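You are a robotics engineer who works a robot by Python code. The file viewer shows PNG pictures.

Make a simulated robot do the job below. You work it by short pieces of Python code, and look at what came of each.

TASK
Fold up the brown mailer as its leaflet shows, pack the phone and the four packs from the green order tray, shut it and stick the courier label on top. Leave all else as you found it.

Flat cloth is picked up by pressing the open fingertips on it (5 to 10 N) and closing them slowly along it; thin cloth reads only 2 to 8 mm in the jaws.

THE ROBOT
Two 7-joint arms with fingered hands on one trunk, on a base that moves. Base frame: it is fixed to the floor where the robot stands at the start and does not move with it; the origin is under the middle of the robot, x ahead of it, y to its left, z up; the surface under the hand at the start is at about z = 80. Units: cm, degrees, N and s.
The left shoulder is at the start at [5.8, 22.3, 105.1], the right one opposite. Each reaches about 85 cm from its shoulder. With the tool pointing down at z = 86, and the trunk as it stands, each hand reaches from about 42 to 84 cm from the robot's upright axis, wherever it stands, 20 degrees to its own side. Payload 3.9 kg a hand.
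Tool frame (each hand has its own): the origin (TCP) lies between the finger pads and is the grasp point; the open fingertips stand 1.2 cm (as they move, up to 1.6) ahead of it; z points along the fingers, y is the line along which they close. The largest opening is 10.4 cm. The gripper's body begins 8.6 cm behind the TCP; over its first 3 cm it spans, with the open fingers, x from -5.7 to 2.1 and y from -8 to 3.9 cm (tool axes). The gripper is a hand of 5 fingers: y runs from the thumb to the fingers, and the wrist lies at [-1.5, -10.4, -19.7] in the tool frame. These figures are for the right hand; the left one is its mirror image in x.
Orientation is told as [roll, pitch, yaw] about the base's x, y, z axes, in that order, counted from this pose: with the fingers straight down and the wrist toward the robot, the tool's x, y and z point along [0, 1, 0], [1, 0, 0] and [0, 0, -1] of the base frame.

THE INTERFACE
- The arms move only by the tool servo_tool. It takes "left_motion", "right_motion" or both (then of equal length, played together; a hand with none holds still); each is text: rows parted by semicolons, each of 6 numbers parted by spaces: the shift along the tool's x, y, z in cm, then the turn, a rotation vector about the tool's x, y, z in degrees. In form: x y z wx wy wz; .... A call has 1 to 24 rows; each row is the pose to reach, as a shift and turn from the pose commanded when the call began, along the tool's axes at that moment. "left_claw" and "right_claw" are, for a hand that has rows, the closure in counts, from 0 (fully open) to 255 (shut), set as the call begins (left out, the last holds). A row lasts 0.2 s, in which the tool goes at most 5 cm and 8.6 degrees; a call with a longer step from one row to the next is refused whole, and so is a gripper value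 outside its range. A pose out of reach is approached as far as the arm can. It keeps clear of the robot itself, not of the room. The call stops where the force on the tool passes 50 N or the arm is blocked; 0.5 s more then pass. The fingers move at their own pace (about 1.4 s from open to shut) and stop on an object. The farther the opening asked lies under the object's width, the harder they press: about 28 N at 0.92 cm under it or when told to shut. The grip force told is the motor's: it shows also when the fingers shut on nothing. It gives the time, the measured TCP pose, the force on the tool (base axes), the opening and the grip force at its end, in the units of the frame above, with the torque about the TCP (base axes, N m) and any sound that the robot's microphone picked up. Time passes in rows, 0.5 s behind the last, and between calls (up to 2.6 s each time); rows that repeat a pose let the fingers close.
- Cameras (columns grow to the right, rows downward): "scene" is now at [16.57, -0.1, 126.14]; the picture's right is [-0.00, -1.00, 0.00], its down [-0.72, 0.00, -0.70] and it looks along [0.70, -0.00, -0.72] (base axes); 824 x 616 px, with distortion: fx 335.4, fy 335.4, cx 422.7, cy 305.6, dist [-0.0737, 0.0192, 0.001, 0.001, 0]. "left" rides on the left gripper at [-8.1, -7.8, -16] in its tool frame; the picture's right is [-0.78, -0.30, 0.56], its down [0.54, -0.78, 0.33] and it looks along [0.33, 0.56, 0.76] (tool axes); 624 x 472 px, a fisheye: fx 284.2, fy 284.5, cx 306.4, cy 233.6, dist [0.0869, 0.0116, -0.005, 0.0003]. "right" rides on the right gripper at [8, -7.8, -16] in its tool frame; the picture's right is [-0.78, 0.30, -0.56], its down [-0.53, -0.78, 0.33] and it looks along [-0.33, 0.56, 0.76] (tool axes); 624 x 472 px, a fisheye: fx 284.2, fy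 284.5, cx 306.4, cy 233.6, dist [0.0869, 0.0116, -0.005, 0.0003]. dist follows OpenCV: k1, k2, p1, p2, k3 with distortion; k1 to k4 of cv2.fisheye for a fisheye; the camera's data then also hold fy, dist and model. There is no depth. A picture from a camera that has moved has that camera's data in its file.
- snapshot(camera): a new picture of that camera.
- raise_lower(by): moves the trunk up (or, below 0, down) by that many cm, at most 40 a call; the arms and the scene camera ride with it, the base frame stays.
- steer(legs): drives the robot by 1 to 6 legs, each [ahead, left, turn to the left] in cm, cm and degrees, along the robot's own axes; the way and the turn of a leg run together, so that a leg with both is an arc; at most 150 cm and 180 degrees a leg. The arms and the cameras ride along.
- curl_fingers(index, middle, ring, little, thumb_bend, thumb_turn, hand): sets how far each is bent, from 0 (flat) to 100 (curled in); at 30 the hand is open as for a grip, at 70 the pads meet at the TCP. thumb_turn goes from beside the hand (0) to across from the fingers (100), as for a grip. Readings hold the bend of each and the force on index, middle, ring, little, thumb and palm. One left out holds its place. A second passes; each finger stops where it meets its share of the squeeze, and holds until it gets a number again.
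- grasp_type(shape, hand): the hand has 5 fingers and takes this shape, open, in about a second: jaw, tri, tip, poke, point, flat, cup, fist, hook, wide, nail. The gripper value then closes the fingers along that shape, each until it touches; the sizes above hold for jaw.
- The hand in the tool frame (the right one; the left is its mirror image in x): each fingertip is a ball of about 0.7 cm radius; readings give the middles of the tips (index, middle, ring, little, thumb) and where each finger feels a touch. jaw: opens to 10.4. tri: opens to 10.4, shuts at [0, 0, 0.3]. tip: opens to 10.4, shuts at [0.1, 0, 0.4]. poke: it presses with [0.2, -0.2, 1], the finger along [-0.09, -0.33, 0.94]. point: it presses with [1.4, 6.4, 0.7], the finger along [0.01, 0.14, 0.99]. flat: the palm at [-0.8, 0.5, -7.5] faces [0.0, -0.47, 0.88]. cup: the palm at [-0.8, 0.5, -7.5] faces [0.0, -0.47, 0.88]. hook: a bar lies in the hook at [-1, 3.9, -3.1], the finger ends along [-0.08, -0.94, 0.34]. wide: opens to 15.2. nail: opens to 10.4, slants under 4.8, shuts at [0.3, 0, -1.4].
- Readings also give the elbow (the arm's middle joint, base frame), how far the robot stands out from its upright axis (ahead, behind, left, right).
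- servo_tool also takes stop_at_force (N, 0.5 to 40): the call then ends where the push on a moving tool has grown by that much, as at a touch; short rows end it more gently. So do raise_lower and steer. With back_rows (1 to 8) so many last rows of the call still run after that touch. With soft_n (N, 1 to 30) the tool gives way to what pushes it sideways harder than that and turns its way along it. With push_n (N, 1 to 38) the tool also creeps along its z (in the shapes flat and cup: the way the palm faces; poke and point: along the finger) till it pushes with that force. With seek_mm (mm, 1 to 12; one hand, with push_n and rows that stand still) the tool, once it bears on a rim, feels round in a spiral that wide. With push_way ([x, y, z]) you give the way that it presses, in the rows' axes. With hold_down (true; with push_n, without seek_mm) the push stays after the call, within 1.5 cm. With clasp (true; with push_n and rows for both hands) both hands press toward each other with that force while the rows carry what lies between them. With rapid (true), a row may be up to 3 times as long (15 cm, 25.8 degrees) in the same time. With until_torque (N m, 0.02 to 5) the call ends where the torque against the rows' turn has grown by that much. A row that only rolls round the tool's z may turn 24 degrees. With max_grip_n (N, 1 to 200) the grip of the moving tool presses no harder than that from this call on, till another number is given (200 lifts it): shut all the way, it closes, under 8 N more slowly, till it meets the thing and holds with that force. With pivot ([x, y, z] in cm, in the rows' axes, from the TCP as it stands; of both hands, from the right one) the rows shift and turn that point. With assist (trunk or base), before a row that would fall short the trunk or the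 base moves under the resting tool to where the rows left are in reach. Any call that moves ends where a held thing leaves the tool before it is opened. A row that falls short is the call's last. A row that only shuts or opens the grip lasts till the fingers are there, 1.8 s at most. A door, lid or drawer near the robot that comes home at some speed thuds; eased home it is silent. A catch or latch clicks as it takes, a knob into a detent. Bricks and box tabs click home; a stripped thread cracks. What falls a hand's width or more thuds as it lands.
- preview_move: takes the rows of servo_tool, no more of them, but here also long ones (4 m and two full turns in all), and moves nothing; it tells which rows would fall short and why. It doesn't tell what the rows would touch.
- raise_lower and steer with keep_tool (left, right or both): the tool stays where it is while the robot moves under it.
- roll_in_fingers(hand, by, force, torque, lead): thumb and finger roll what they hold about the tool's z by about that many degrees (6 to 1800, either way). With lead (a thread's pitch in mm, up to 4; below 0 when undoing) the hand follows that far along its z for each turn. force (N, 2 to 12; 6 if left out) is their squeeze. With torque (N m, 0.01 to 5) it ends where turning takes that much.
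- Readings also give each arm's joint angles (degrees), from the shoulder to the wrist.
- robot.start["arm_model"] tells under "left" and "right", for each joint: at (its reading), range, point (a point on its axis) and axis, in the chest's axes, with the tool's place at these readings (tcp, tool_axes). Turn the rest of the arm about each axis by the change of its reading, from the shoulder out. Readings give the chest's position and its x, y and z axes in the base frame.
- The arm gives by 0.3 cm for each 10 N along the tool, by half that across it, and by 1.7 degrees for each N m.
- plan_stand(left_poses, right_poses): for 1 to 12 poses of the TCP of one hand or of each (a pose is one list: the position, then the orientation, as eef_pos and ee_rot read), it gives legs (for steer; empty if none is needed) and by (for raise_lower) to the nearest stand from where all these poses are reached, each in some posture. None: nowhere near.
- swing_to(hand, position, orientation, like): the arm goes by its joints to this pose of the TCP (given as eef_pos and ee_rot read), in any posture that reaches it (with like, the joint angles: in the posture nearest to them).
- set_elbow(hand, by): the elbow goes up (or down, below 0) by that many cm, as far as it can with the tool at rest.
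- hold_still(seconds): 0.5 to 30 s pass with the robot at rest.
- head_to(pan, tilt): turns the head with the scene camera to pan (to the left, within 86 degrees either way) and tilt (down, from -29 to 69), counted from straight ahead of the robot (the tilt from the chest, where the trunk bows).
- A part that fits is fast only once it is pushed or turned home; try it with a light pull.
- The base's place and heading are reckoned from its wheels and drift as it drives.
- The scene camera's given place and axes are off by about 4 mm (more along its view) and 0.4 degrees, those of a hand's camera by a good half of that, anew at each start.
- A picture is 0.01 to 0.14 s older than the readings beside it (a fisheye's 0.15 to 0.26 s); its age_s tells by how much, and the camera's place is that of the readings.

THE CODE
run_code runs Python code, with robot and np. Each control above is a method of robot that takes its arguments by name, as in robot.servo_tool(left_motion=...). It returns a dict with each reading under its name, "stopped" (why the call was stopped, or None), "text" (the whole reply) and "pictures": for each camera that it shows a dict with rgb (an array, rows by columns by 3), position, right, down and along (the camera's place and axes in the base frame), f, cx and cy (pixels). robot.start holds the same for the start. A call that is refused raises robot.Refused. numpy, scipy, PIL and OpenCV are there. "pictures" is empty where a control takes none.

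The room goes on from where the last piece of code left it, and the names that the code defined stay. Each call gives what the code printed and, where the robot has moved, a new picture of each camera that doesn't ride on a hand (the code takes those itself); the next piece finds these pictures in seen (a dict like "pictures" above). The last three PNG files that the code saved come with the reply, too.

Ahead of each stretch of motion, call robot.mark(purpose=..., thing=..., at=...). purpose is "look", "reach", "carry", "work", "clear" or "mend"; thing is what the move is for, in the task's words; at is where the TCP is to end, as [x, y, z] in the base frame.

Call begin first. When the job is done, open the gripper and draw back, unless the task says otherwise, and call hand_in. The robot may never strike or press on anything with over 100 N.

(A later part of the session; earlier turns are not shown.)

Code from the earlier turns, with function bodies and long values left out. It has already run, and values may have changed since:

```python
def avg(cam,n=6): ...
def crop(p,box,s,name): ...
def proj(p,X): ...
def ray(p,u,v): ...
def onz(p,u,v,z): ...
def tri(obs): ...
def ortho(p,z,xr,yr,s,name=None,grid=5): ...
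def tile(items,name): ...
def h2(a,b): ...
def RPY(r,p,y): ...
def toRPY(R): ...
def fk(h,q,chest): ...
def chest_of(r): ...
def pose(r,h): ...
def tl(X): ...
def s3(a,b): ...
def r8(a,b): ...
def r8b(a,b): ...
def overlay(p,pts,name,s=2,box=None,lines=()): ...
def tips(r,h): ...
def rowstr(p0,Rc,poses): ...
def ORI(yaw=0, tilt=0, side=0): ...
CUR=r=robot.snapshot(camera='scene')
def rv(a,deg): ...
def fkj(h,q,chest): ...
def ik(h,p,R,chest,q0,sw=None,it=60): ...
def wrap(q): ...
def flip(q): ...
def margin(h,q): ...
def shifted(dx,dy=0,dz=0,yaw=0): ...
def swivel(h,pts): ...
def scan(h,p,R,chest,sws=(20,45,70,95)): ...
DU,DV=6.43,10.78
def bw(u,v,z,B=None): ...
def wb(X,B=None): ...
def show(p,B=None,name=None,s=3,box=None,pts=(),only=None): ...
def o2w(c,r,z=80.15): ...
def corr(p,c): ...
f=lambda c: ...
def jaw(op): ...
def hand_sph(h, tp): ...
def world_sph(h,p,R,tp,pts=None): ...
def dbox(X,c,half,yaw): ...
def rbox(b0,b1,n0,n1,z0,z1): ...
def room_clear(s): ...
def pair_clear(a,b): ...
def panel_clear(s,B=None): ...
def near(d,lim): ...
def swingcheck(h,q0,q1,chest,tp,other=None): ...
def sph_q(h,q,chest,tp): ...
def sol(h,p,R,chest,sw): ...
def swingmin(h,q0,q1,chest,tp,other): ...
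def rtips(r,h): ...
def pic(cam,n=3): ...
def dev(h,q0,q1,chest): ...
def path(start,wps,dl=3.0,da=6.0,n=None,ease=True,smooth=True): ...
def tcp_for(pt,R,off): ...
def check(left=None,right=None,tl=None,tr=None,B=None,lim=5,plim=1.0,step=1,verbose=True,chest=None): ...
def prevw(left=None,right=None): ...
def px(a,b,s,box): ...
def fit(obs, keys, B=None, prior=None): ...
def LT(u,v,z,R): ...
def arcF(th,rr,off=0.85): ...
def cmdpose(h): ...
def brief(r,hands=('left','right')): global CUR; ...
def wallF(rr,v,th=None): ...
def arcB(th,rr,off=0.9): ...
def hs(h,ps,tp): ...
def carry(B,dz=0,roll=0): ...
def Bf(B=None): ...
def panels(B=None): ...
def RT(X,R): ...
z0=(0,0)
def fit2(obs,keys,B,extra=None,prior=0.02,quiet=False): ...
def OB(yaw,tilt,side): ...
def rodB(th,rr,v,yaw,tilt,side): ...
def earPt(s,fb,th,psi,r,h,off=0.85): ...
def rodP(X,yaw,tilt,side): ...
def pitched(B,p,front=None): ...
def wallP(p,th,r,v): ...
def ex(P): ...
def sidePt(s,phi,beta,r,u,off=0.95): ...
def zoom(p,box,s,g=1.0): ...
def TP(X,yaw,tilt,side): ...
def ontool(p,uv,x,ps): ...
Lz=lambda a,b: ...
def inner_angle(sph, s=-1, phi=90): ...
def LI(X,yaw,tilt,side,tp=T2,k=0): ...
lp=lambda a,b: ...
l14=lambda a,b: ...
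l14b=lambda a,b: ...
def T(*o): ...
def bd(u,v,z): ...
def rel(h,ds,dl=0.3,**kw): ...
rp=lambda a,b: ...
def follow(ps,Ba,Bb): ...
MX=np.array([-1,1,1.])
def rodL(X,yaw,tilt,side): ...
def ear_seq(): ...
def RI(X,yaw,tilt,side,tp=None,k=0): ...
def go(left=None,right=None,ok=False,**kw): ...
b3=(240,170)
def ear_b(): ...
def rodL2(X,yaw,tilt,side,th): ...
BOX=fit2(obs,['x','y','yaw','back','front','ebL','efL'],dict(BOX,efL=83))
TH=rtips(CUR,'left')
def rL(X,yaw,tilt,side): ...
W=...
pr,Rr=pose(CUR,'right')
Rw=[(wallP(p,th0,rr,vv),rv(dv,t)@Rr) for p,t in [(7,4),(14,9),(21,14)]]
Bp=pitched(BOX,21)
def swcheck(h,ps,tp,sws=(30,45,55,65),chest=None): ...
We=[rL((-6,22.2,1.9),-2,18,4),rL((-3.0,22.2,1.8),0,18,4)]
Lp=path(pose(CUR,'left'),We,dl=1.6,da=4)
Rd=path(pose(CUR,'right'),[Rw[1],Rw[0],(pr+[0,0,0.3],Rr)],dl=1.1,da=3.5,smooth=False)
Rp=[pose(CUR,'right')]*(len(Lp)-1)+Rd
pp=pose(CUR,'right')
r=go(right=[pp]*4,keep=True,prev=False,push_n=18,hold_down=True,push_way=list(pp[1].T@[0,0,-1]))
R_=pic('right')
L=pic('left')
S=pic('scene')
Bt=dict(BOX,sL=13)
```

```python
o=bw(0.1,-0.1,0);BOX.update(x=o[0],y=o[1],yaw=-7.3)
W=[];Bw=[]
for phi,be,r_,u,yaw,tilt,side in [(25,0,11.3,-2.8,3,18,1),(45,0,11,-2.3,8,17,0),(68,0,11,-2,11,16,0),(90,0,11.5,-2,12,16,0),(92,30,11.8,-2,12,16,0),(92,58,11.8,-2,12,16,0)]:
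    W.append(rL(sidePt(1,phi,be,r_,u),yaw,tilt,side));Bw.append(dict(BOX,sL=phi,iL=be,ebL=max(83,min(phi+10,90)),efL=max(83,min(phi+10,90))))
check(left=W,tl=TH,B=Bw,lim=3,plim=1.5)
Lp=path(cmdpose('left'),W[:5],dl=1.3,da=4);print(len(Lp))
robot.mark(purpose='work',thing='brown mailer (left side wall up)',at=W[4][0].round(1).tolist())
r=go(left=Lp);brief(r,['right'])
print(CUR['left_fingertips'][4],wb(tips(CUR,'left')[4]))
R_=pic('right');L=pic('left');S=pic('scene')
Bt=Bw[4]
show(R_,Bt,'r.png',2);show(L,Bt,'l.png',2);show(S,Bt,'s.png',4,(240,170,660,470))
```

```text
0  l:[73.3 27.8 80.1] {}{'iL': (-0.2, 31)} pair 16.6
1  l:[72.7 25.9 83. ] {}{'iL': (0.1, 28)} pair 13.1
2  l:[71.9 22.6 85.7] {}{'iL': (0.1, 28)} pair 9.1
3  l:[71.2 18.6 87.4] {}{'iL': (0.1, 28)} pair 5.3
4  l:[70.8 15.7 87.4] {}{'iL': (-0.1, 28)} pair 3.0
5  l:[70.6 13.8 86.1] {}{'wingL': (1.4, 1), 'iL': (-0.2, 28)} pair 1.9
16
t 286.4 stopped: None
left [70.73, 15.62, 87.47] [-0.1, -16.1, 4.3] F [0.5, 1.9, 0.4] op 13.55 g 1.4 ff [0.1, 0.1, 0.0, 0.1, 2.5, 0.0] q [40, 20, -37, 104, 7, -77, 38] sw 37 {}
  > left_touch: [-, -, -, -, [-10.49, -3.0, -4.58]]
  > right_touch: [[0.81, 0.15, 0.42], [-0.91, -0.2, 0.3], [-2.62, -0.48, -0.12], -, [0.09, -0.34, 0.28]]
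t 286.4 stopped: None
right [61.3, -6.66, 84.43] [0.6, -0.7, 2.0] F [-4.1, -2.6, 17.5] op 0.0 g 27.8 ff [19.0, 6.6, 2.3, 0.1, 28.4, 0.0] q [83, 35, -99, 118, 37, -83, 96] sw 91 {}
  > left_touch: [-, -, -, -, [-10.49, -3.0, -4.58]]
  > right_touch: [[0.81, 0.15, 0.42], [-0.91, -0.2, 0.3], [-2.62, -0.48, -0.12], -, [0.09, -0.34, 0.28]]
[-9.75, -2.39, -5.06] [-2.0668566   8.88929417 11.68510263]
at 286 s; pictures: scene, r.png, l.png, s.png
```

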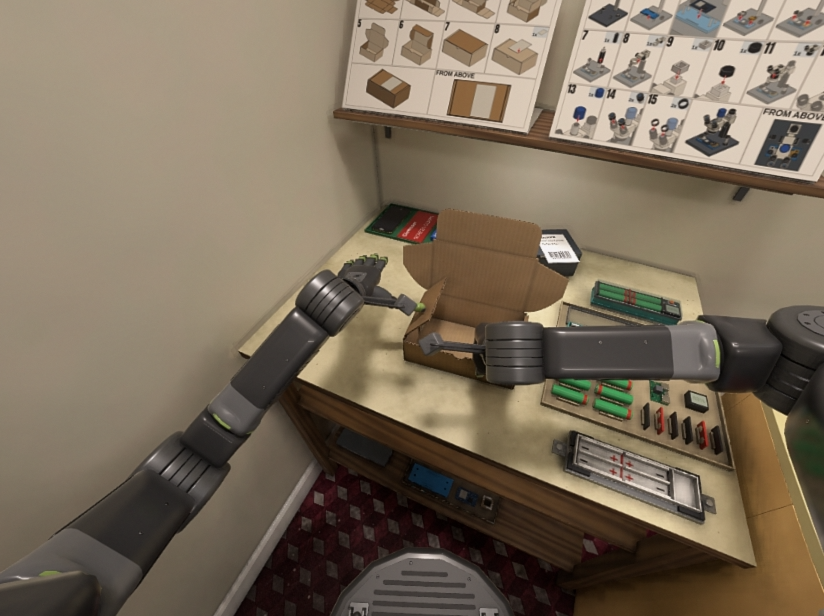

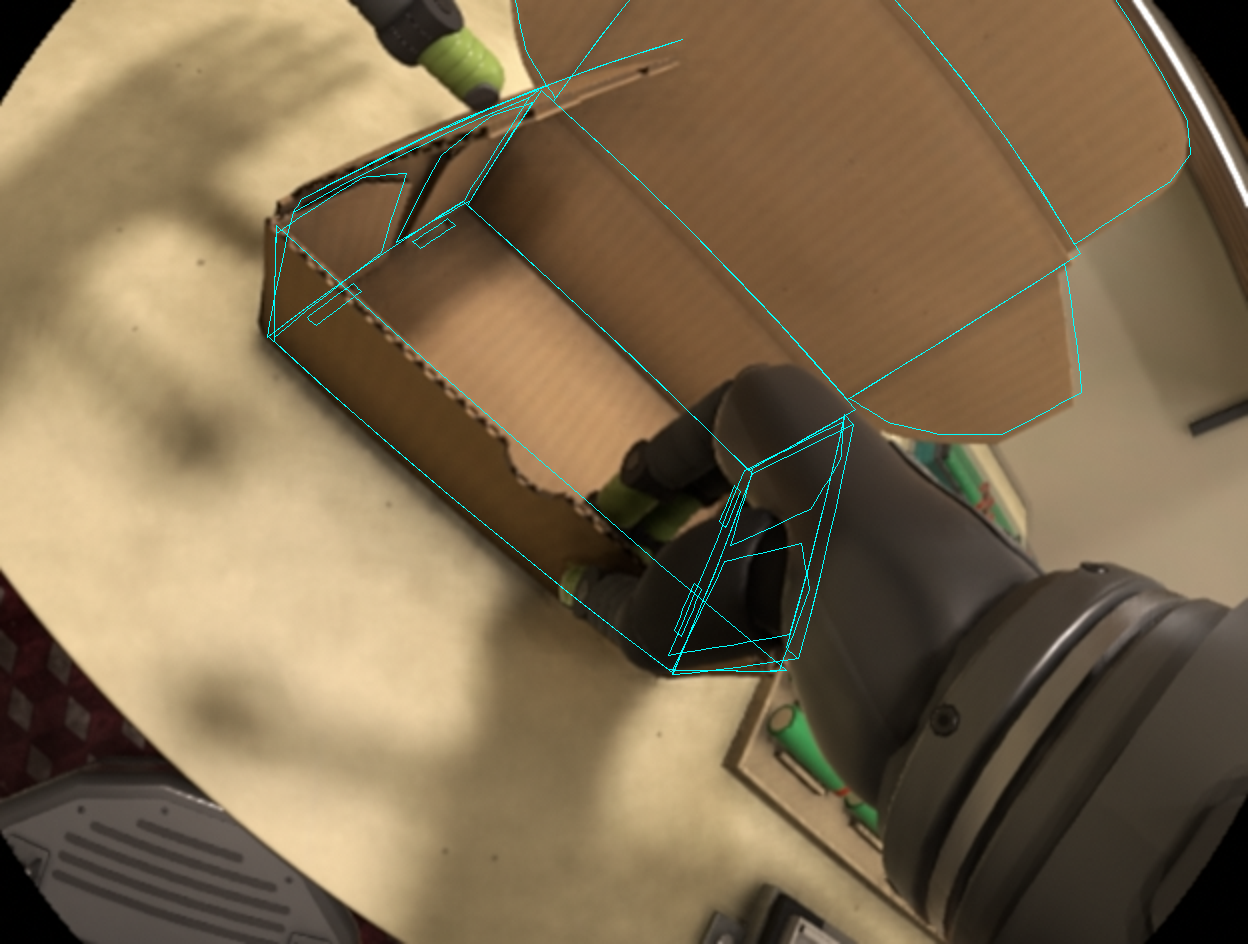

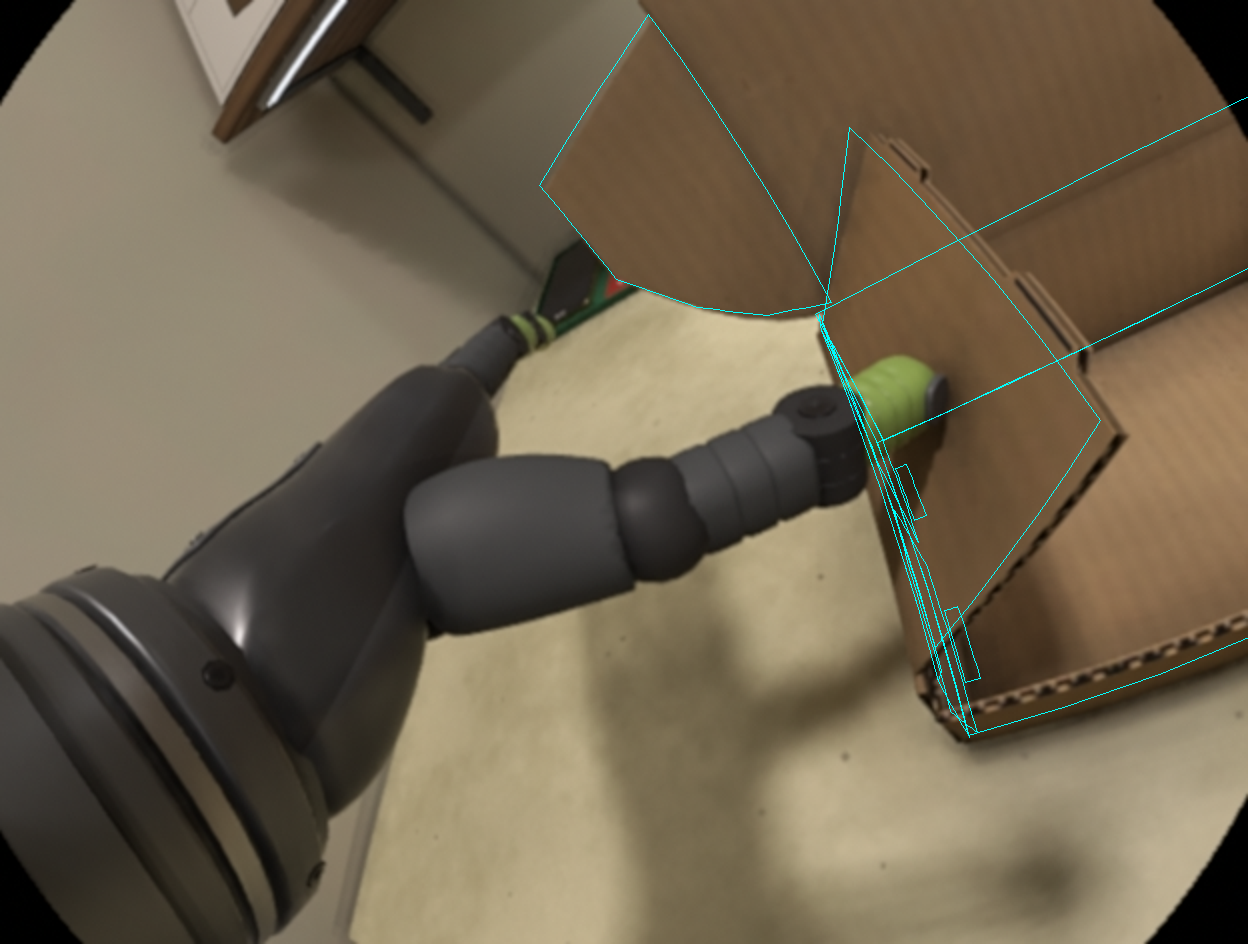

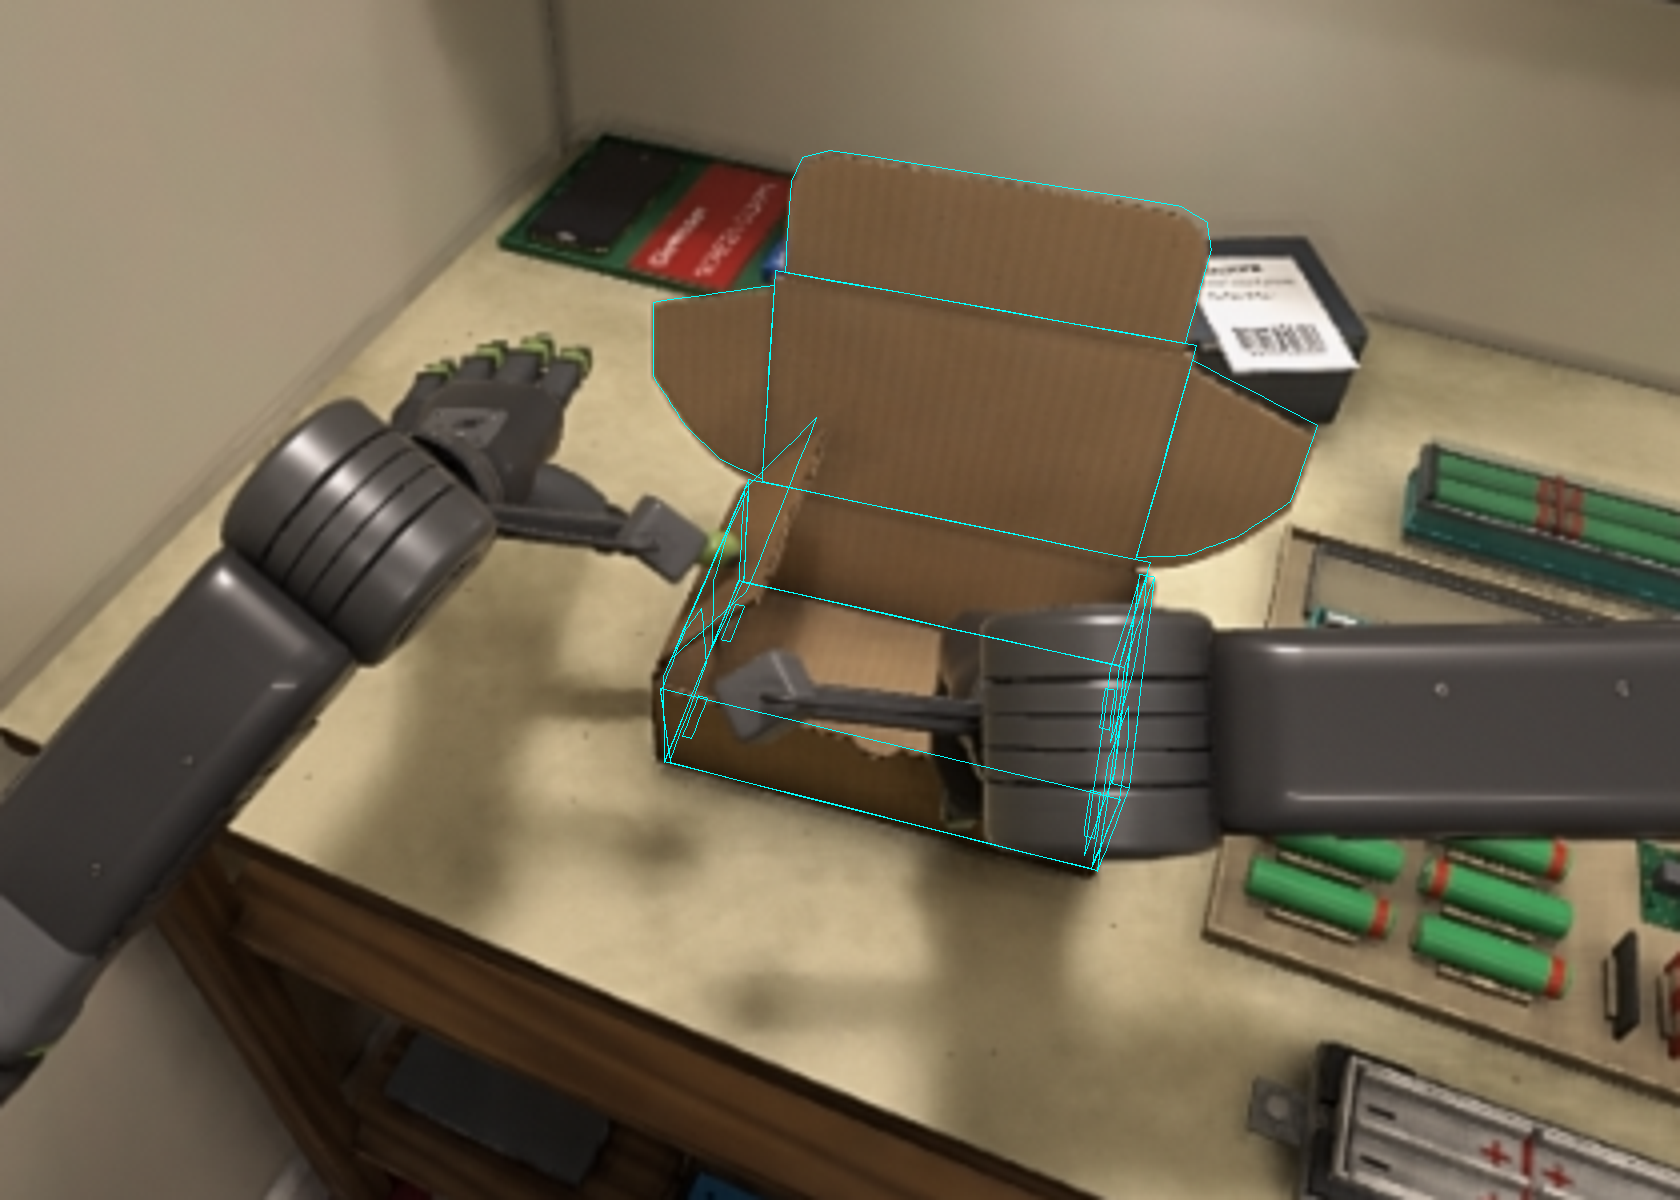

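```python
obs=[(S,px(653,303,4,b3),'wingL',4),(S,px(1316,428,4,b3),'wingR',4),(S,px(661,762,4,b3),'base',3),(S,px(1098,872,4,b3),'base',0),(R_,px(680,63,2,z0),'iL',2),(R_,px(268,218,2,z0),'front',2),(R_,px(433,232,2,z0),'slotL1',[0,1,2,3]),
(L,px(1124,435,2,z0),'iL',3),(L,px(872,134,2,z0),'iL',2),(L,px(963,742,2,z0),'base',3),(L,px(541,186,2,z0),'wingL',3),(L,px(650,14,2,z0),'wingL',4)]
BOX=fit2(obs,['x','y','yaw','sL','iL','back'],dict(BOX,sL=90,iL=36,efL=90,ebL=90))
AS=np.array([[0.6,4.45,0.35],[-1.1,4.45,0.4],[-2.8,4.5,0.0],[-4.3,4.4,-1.6],[0,-1.65,0.27]])
def innerPt(be,t,u,off=0.8,s=1):
    b=np.radians(be);d=0.72*np.sin(b/2)+t*np.sin(b)-off*np.cos(b);z=7.15+0.72*np.cos(b/2)+t*np.cos(b)+off*np.sin(b)
    return np.array([u,s*(DV-d),z])
def LA(X,yaw,tilt,side,k=0,tp=None): return LI(X,yaw,tilt,side,AS if tp is None else tp,k)
p0=pose(CUR,'left');print([wb(p0[0]+p0[1]@(t*MX)).round(1) for t in AS])
WC=[LA((2.2,14.2,10.8),-8,15,-8),LA((1.0,10.3,12.3),-30,15,-10),LA(innerPt(55,4.8,0),-52,14,-6),LA(innerPt(80,4.7,-1),-74,9,-2),LA((-1.6,5.65,7.2),-88,3,0),LA((-1.7,5.6,3.5),-90,0,0)]
Lp=path(p0,WC,dl=1.6,da=5.5);print(len(Lp))
for ps in Lp:
    s=hs('left',ps,AS);a=inner_angle(s,1);Bi=dict(BOX,iL=a[0] if a else 0)
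    print(wb(ps[0]+ps[1]@(AS[0]*MX)).round(1),wb(ps[0]+ps[1]@(AS[4]*MX)).round(1),a,near(panel_clear(s,Bi),0.8),round(pair_clear(s,hs('right',pose(CUR,'right'),rtips(CUR,'right'))),1))
check(left=Lp,tl=AS,plim=0,lim=4,step=3);prevw(left=Lp[:24]);swcheck('left',WC[-1],AS);swcheck('left',WC[3],AS)
```

```text
{'x': 68.5, 'y': -3.31, 'yaw': -8.43, 'sL': 90.55, 'iL': 38.43, 'back': 70.1} res [[7.3, -7.2], [-0.5, -7.9], [-0.2, -0.5], [-1.6, 1.2], [2.0, -1.5], [1.3, 1.1], [0.4, 0.4], [-0.1, 1.2], [0.9, -0.4], [-0.7, -2.4], [45.0, 33.4], [-39.3, 75.4]]
[array([ 3.8, 19.4,  8.4]), array([ 3.5, 21.1,  8.3]), array([ 3. , 22.7,  8.7]), array([ 2.2, 24.1, 10.2]), array([-2. , 18.7,  6.8])]
26
[ 3.6 18.7  8.7] [-2.3 18.3  7.1] (0, 0, -1) {} 2.7
[ 3.4 18.   9. ] [-2.5 17.8  7.5] (0, 0, -1) {} 2.7
[ 3.1 17.3  9.4] [-2.8 17.4  7.8] (0, 0, -1) {} 2.8
[ 2.9 16.5  9.7] [-3.  16.9  8.2] (0, 0, -1) {} 3.1
[ 2.6 15.7 10.1] [-3.2 16.5  8.6] (0, 0, -1) {} 3.6
[ 2.4 14.9 10.5] [-3.4 16.   8.9] (0, 0, -1) {} 4.3
[ 2.1 14.  10.9] [-3.6 15.5  9.3] (0, 0, -1) {} 5.1
[ 1.9 13.1 11.3] [-3.7 15.1  9.7] (0, 0, -1) {} 6.0
[ 1.6 12.2 11.8] [-3.8 14.7 10.2] (0, 0, -1) {'iL': (0.7, 0)} 6.9
[ 1.3 11.3 12.1] [-3.9 14.2 10.5] (np.float64(3.0), np.float64(4.2), 0) {'iL': (0.0, 0)} 7.9
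[ 1.  10.3 12.3] [-3.8 13.8 10.7] (np.float64(13.0), np.float64(4.4), 0) {'iL': (-0.1, 0)} 8.9
[ 0.8  9.3 12.2] [-3.6 13.2 10.6] (np.float64(25.0), np.float64(4.5), 0) {'iL': (-0.1, 0)} 9.2
[ 0.5  8.2 11.8] [-3.5 12.6 10.3] (np.float64(37.0), np.float64(4.6), 0) {'iL': (-0.2, 0)} 9.5
[ 0.2  7.3 11.4] [-3.3 12.2  9.9] (np.float64(47.0), np.float64(4.7), 0) {'iL': (-0.2, 0)} 9.7
[-0.1  6.8 11. ] [-3.1 12.   9.6] (np.float64(54.0), np.float64(4.8), 0) {'iL': (-0.3, 0)} 9.0
[-0.4  6.4 10.6] [-2.8 11.9  9.3] (np.float64(60.0), np.float64(4.8), 0) {'iL': (-0.3, 0)} 8.5
[-0.7  6.1 10.1] [-2.5 11.8  9. ] (np.float64(66.0), np.float64(4.7), 0) {'iL': (-0.3, 0)} 8.2
[-0.9  5.9  9.6] [-2.2 11.8  8.6] (np.float64(71.0), np.float64(4.7), 0) {'iL': (-0.4, 0)} 7.9
[-1.1  5.8  9.1] [-2.  11.8  8.3] (np.float64(77.0), np.float64(4.2), 7) {'sL': (0.7, 28), 'pL': (0.7, 28), 'iL': (-0.4, 7)} 7.6
[-1.2  5.7  8.5] [-1.7 11.8  7.9] (np.float64(83.0), np.float64(4.2), 7) {'sL': (0.5, 28), 'pL': (0.5, 28), 'iL': (-0.5, 7)} 7.4
[-1.4  5.7  8. ] [-1.4 11.8  7.5] (np.float64(90.0), np.float64(4.2), 7) {'sL': (0.3, 28), 'pL': (0.3, 28), 'iL': (-0.5, 7)} 7.3
[-1.6  5.7  7.3] [-1.2 11.8  7.1] (np.float64(97.0), np.float64(4.3), 7) {'efL': (0.7, 28), 'sL': (0.2, 28), 'pL': (0.2, 28), 'iL': (-0.5, 7)} 7.2
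[-1.6  5.6  6.6] [-1.2 11.7  6.4] (np.float64(107.0), np.float64(4.3), 7) {'efL': (0.5, 28), 'sL': (0.2, 28), 'pL': (0.4, 28), 'iL': (-0.4, 7)} 7.1
[-1.6  5.6  5.7] [-1.1 11.7  5.6] (np.float64(118.0), np.float64(4.6), 7) {'efL': (0.4, 28), 'sL': (0.1, 28), 'pL': (0.7, 29), 'iL': (-0.3, 7)} 7.1
[-1.7  5.6  4.6] [-1.1 11.7  4.6] (np.float64(128.0), np.float64(5.0), 7) {'efL': (0.4, 28), 'sL': (0.1, 28), 'iL': (-0.3, 7)} 7.1
[-1.7  5.6  3.5] [-1.1 11.7  3.6] (np.float64(137.0), np.float64(5.7), 7) {'efL': (0.4, 28), 'sL': (0.1, 28), 'iL': (-0.2, 7)} 7.1
0  l:[70.4 15.2 87.8] {} pair 2.7
3  l:[69.5 13.7 88.9] {} pair 3.1
6  l:[68.7 12.1 90. ] {} pair 5.1
9  l:[68.1 10.5 91.2] {} pair 7.9
12  l:[67.9  8.5 91. ] {} pair 9.5
15  l:[68.   7.4 89.9] {} pair 8.5
18  l:[68.4  7.1 88.8] {} pair 7.6
21  l:[68.8  6.9 87.4] {} pair 7.2
24  l:[68.9  6.8 84.9] {'table': 3.9} pair 7.1
25  l:[68.9  6.8 83.8] {'table': 2.7} pair 7.1
every row is in reach
left fingertips at the last pose, as now bent (base frame): [[66.7, -2.5, 88.3], [68.9, -3.8, 87.8], [71.1, -3.2, 88.3], [73.4, -1.3, 89.4], [59.7, 10.5, 90.7]]
   (30, [61, 4, -33, 51, 67, -96, -77], {'table': 2.7})
   (45, [65, 8, -47, 51, 80, -89, -75], {'table': 2.7})
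   (55, [69, 11, -57, 51, 89, -85, -75], {'table': 2.7})
   (65, [73, 13, -67, 51, 98, -80, -75], {'table': 2.7})
   (30, [58, 10, -30, 66, 74, -91, -57], {})
   (45, [62, 17, -44, 66, 86, -82, -56], {})
   (55, [67, 20, -54, 66, 95, -76, -56], {})
   (65, [71, 23, -64, 66, 103, -71, -57], {})
at 286 s; pictures: scene
```

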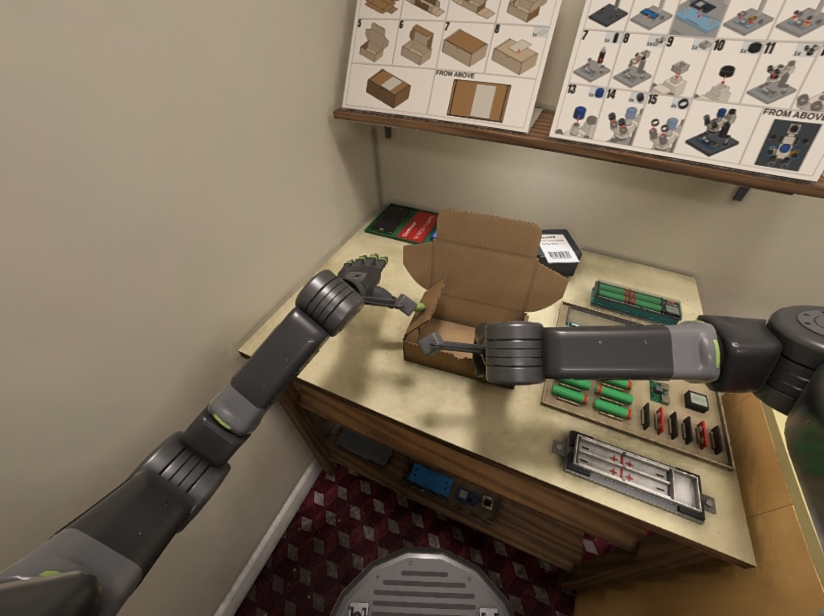

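```python
obs=obs[:-2]+[(L,px(541,186,2,z0),'wingL',3)][:0]
BOX=fit2(obs,['x','y','yaw','sL','iL','back'],dict(BOX,back=84))
AS[4]=[0,-2.0,0.27]
WC=[LA((2.2,14.0,10.8),-8,15,-8),LA((1.0,10.3,12.3),-30,15,-10),LA(innerPt(55,4.8,0),-52,14,-6),LA(innerPt(80,4.7,-1),-74,9,-2),LA((-1.6,5.65,7.2),-88,3,0),LA((-1.7,5.6,3.5),-90,0,0)]
p0=cmdpose('left');Lp=path(p0,WC[:4],dl=2.0,da=6.0);print(len(Lp))
robot.mark(purpose='work',thing='brown mailer (fold the left inner wall over)',at=WC[3][0].round(1).tolist())
r=robot.curl_fingers(hand='left',index=41,middle=41,ring=41,little=41,thumb_bend=61,thumb_turn=100);brief(r,['left']);print(CUR['left_fingertips'],CUR['left_bend'])
assert not r['stopped']
r=go(left=Lp,prev=False);brief(r,['right'])
print(CUR['left_fingertips'],CUR['left_bend'],[wb(t).round(1) for t in tips(CUR,'left')])
R_=pic('right');L=pic('left');S=pic('scene')
Bt=dict(BOX,iL=80)
show(R_,Bt,'r.png',2);show(L,Bt,'l.png',2);show(S,Bt,'s.png',4,(240,170,660,470))
```

```text
{'x': 68.59, 'y': -3.26, 'yaw': -7.92, 'sL': 90.69, 'iL': 38.59, 'back': 83.85} res [[-0.2, -0.5], [-0.0, 0.2], [-0.2, -0.5], [-1.6, 0.4], [1.2, -2.0], [1.1, 1.2], [-0.4, -0.2], [0.5, 0.6], [-0.2, 0.4], [-0.8, -2.1]]
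18
t 287.6 stopped: None
left [70.68, 15.57, 87.42] [-0.1, -15.9, 4.3] F [0.2, 1.93, 2.4] op 9.93 g 0.8 ff [0.1, 0.1, 0.1, 0.0, 1.5, 0.0] q [40, 20, -37, 104, 8, -77, 38] sw 37 {}
  > left_touch: [-, -, -, -, [-9.3, -2.39, -3.31]]
  > right_touch: [[0.83, 0.22, 0.37], [-0.95, -0.22, 0.39], [-2.66, -0.47, -0.07], -, [0.14, -0.31, 0.23]]
[[-0.53, 5.05, 0.26], [1.13, 6.03, 0.79], [2.77, 5.64, 0.13], [4.55, 5.77, -1.86], [-8.33, -2.41, -3.51]] [37.0, 28.0, 32.0, 30.0, 48.0, 29.0]
t 292.1 stopped: None
left [68.53, 7.22, 89.09] [-2.0, -9.1, -81.5] F [0.1, 0.1, 1.8] op 5.35 g 0.9 ff [0.0, 1.8, 0.1, 0.0, 0.0, 0.0] q [61, 16, -41, 68, 84, -83, -54] sw 42 {}
  > left_touch: [-, [0.78, 4.55, 1.22], -, -, -]
  > right_touch: [[0.84, 0.18, 0.39], [-0.95, -0.23, 0.27], [-2.52, -0.48, -0.07], -, [0.09, -0.28, 0.14]]
t 292.1 stopped: None
right [61.31, -6.66, 84.42] [0.6, -0.7, 2.0] F [-3.5, -1.3, 17.1] op 0.0 g 27.9 ff [19.0, 6.7, 2.2, 0.0, 28.2, 0.1] q [83, 35, -99, 118, 37, -83, 96] sw 91 {}
  > left_touch: [-, [0.78, 4.55, 1.22], -, -, -]
  > right_touch: [[0.84, 0.18, 0.39], [-0.95, -0.23, 0.27], [-2.52, -0.48, -0.07], -, [0.09, -0.28, 0.14]]
[[-0.8, 4.7, 0.42], [1.11, 4.47, 0.39], [2.82, 4.55, -0.02], [4.26, 4.63, -1.31], [-3.51, -0.86, -2.54]] [39.0, 41.0, 41.0, 41.0, 100.0, 65.0] [array([-1. ,  5.6,  9.4]), array([0.8, 6.4, 9.4]), array([2.5, 6.8, 9.7]), array([ 3.9,  7.4, 11. ]), array([-5.1, 10.6, 11.6])]
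at 292 s; pictures: scene, r.png, l.png, s.png
```

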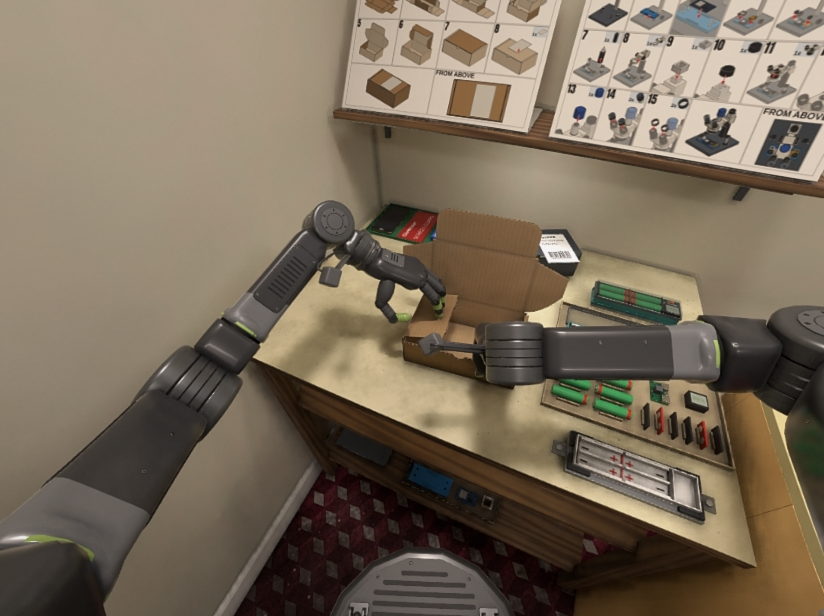

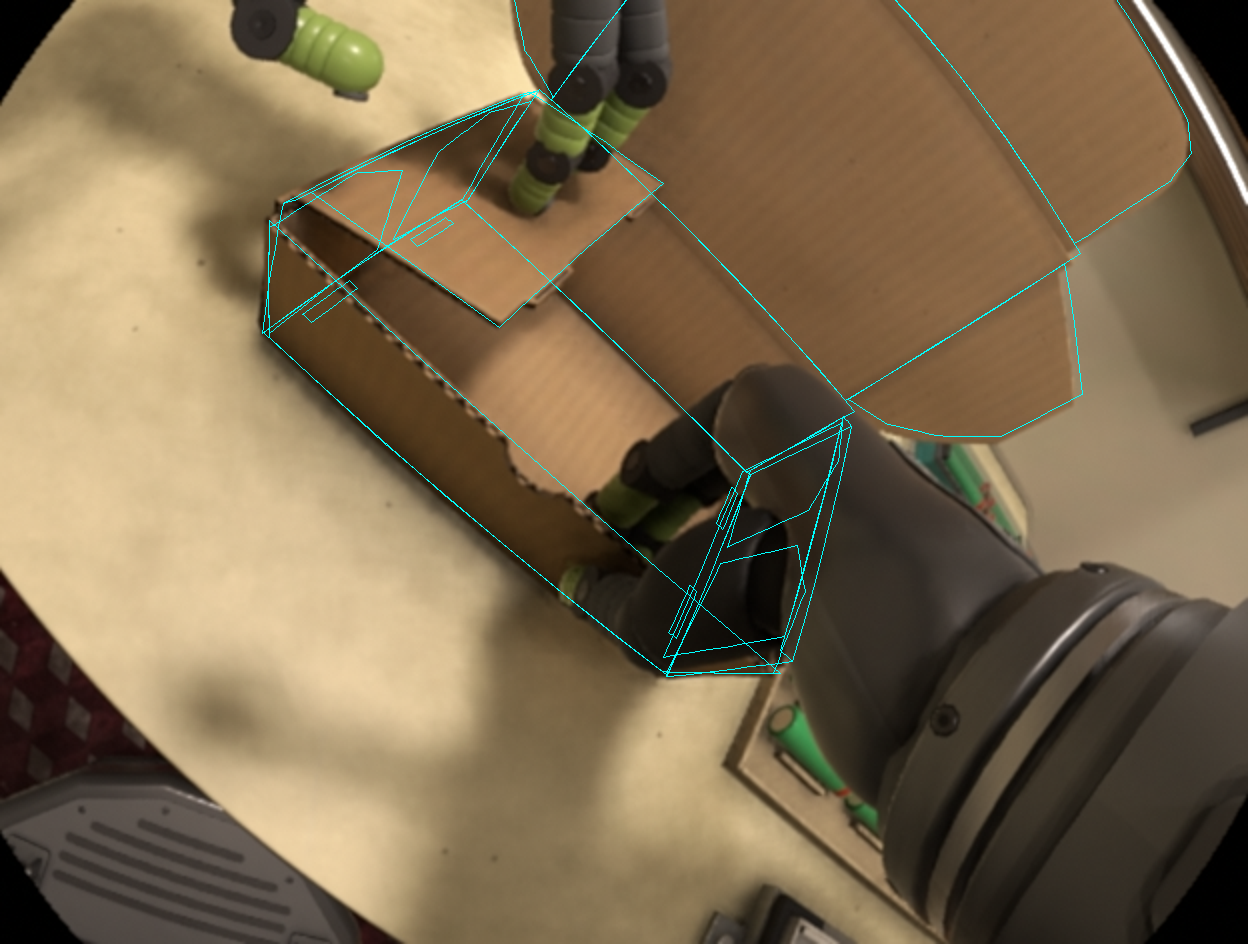

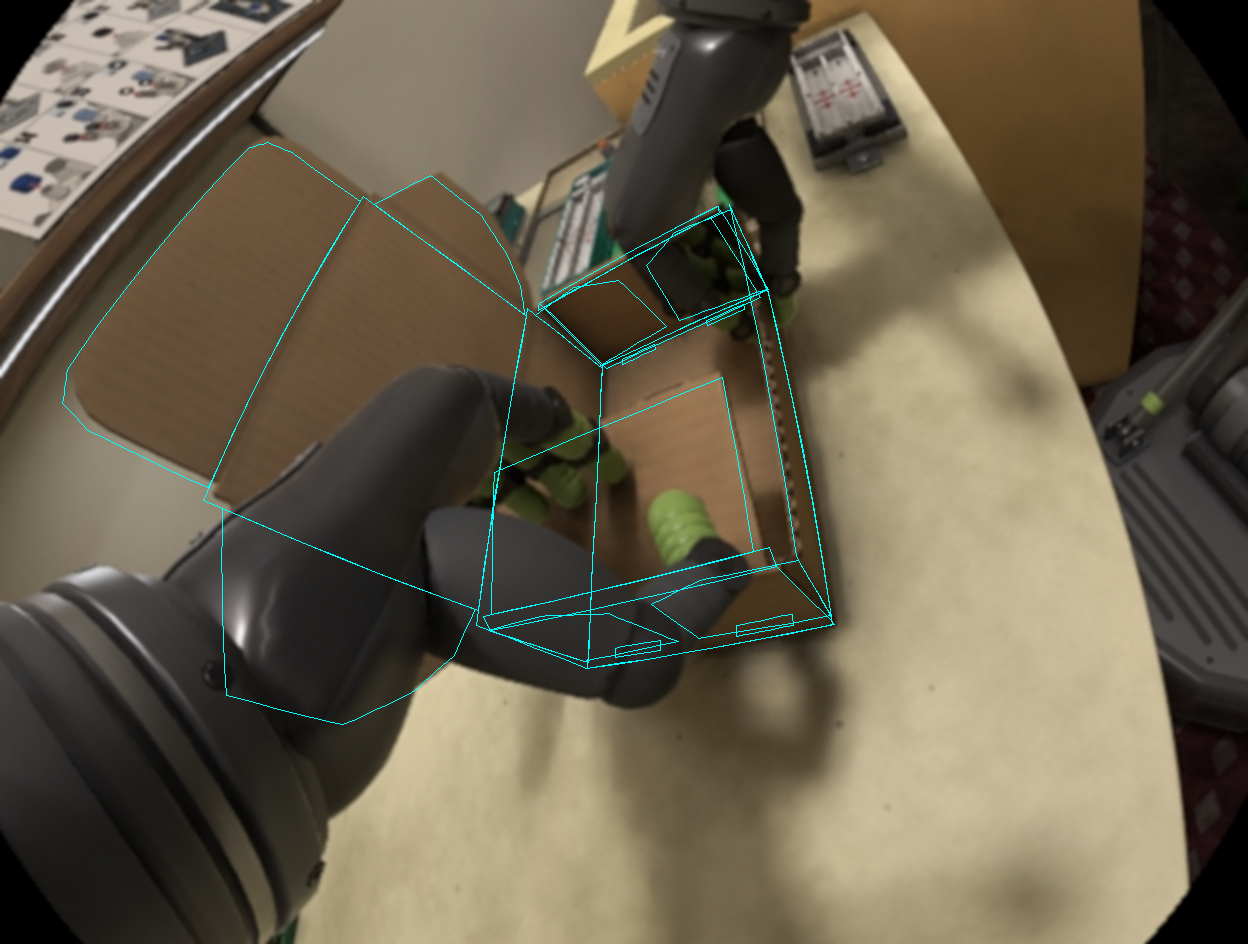

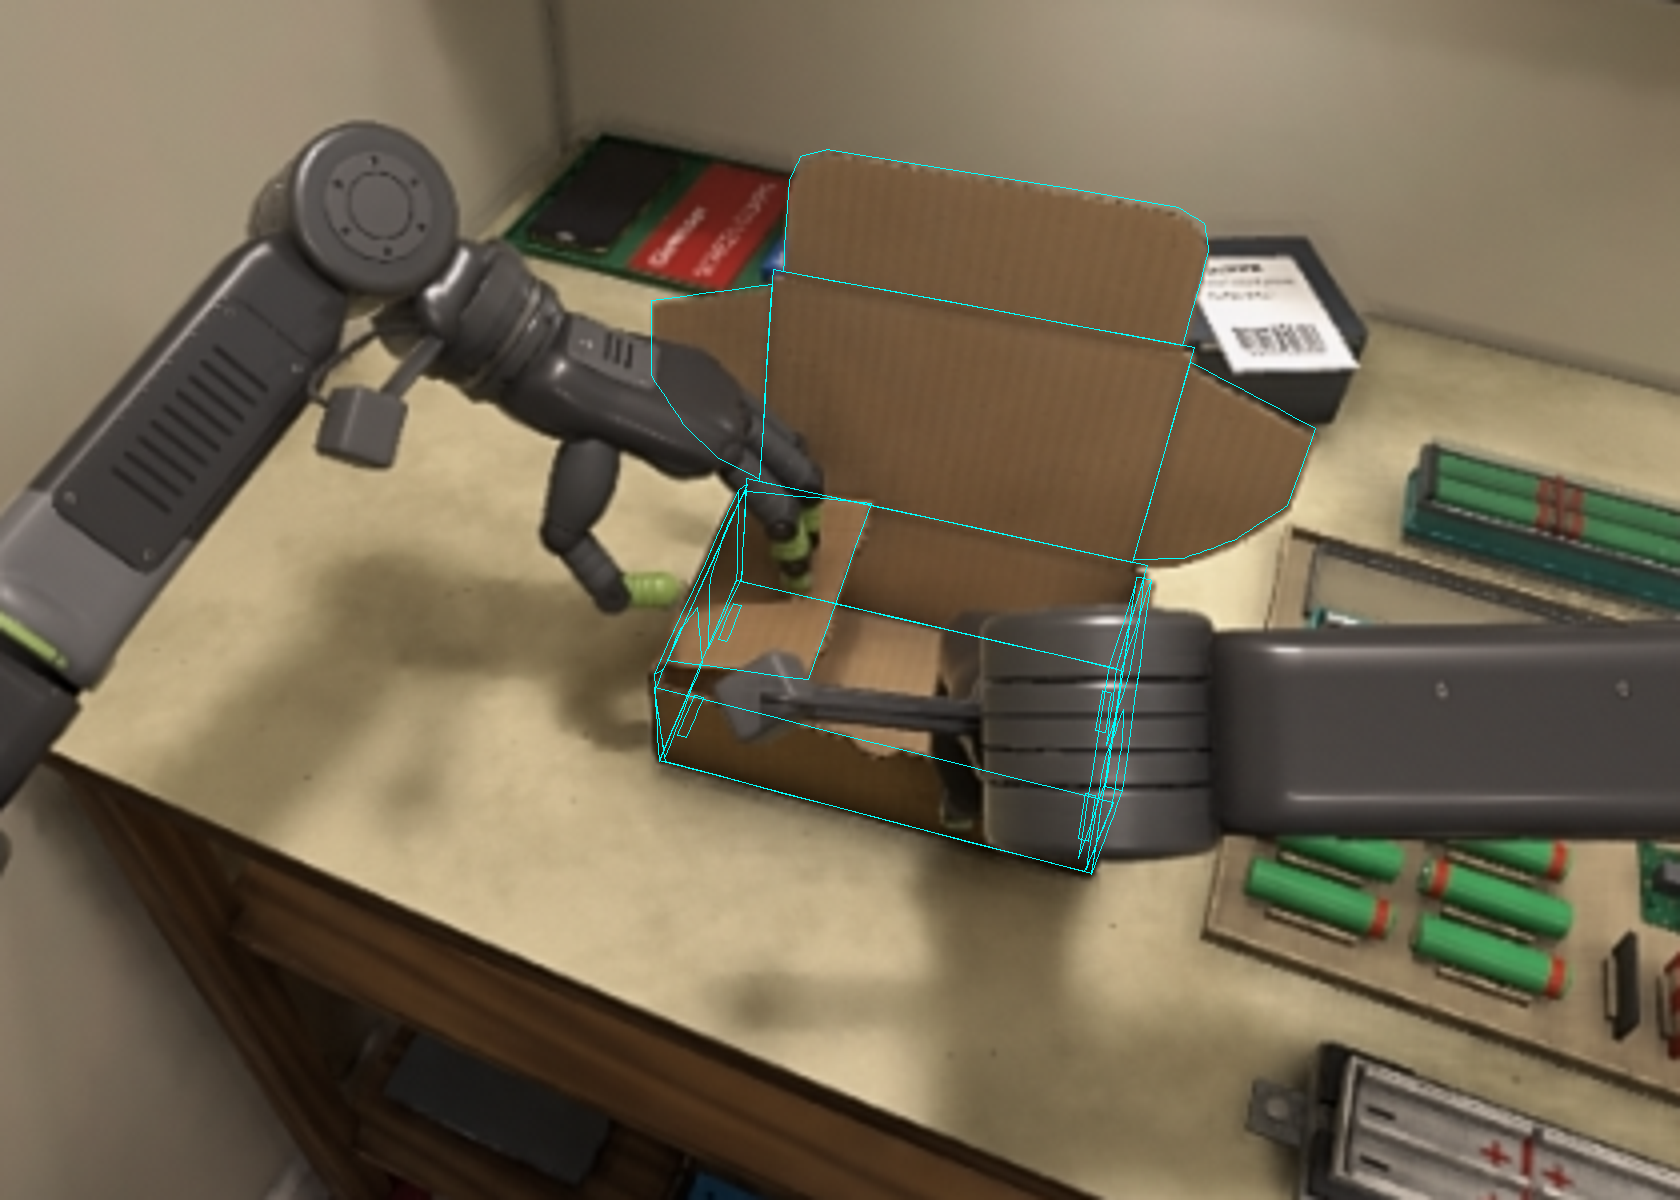

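```python
r=robot.curl_fingers(hand='left',thumb_bend=61,thumb_turn=100);brief(r,['left']);print(CUR['left_fingertips'],CUR['left_bend'],[wb(t).round(1) for t in tips(CUR,'left')])
```

```text
t 293.2 stopped: None
left [68.49, 7.22, 89.12] [-2.0, -9.1, -81.5] F [-0.02, 0.89, 1.6] op 4.98 g 1.2 ff [0.0, 1.9, 0.0, 0.0, 0.0, 0.0] q [61, 16, -41, 68, 84, -83, -54] sw 42 {}
  > left_touch: [-, [0.7, 4.59, 1.32], -, -, -]
  > right_touch: [[0.8, 0.19, 0.4], [-0.96, -0.15, 0.28], [-2.63, -0.52, -0.07], -, [0.11, -0.25, 0.2]]
[[-0.7, 4.5, 0.44], [1.17, 4.45, 0.53], [2.82, 4.55, -0.02], [4.26, 4.63, -1.31], [-0.13, -2.01, 0.29]] [41.0, 41.0, 41.0, 41.0, 50.0, 100.0] [array([-1. ,  5.8,  9.4]), array([0.8, 6.4, 9.3]), array([2.4, 6.8, 9.8]), array([ 3.8,  7.4, 11. ]), array([-2.2, 12.2,  8.5])]
at 293 s; pictures: scene
```

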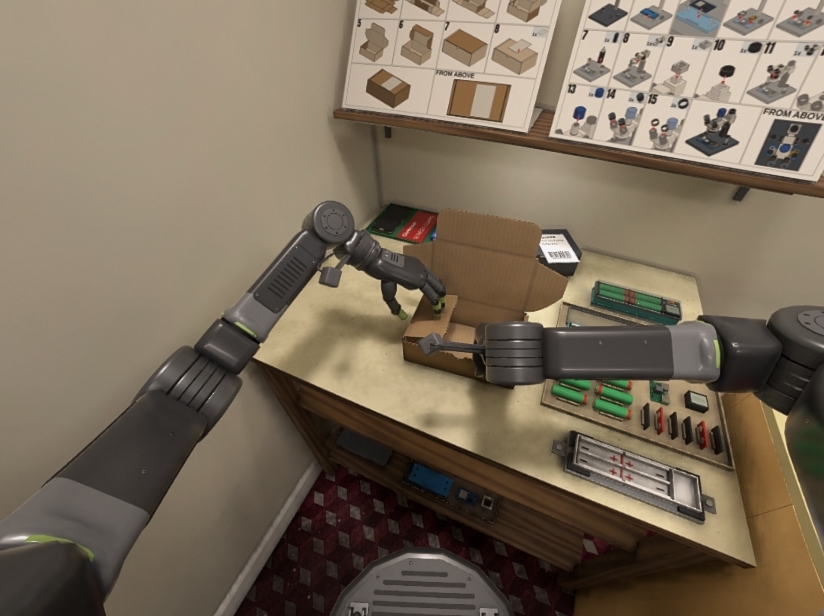

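```python
AS=rtips(CUR,'left')
WD=[LA((-1.6,5.6,7.2),-88,3,0),LA((-1.7,5.5,5.2),-90,0,0),LA((-1.7,5.3,3.7),-90,0,0)]
Lp=path(cmdpose('left'),WD,dl=0.9,da=4.5);print(len(Lp),[inner_angle(hs('left',w,AS),1) for w in WD])
robot.mark(purpose='work',thing='brown mailer (left inner wall down)',at=WD[-1][0].round(1).tolist())
r=go(left=Lp,stop_at_force=9);brief(r,['right'])
print(CUR['left_fingertips'],CUR['left_bend'],[wb(t).round(1) for t in tips(CUR,'left')])
R_=pic('right');L=pic('left');S=pic('scene')
Bt=dict(BOX,iL=133)
show(R_,Bt,'r.png',3,(50,0,450,300));show(L,Bt,'l.png',2)
```

```text
9 [(np.float64(100.0), np.float64(4.3), 7), (np.float64(122.0), np.float64(4.9), 7), (np.float64(134.0), np.float64(5.8), 7)]
t 296.1 stopped: None
left [68.99, 6.56, 84.03] [0.1, -0.1, -98.1] F [-0.1, -0.4, 2.2] op 5.0 g 0.4 ff [1.7, 0.1, 0.0, 0.1, 0.0, 0.1] q [66, 9, -48, 53, 81, -89, -74] sw 46 {'table': 2.9}
  > left_touch: [[-0.45, 4.22, 0.69], -, -, -, -]
  > right_touch: [[0.8, 0.22, 0.4], [-0.88, -0.24, 0.29], [-2.49, -0.48, -0.06], -, [0.05, -0.29, 0.22]]
t 296.1 stopped: None
right [61.34, -6.67, 84.42] [0.7, -0.6, 2.0] F [-2.6, -1.8, 18.7] op 0.0 g 28.5 ff [18.7, 6.6, 2.3, 0.0, 28.2, 0.0] q [83, 35, -99, 118, 37, -83, 96] sw 91 {}
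  > left_touch: [[-0.45, 4.22, 0.69], -, -, -, -]
  > right_touch: [[0.8, 0.22, 0.4], [-0.88, -0.24, 0.29], [-2.49, -0.48, -0.06], -, [0.05, -0.29, 0.22]]
[[-0.7, 4.5, 0.44], [0.63, 4.55, 0.13], [2.82, 4.55, -0.02], [4.26, 4.63, -1.31], [-0.01, -1.94, 0.27]] [41.0, 41.0, 41.0, 41.0, 50.0, 100.0] [array([-1.7,  5.3,  3.6]), array([-0.3,  5.2,  3.9]), array([1.8, 5.2, 4.1]), array([3.3, 5.1, 5.4]), array([-1. , 11.7,  3.8])]
at 296 s; pictures: scene, r.png, l.png
```

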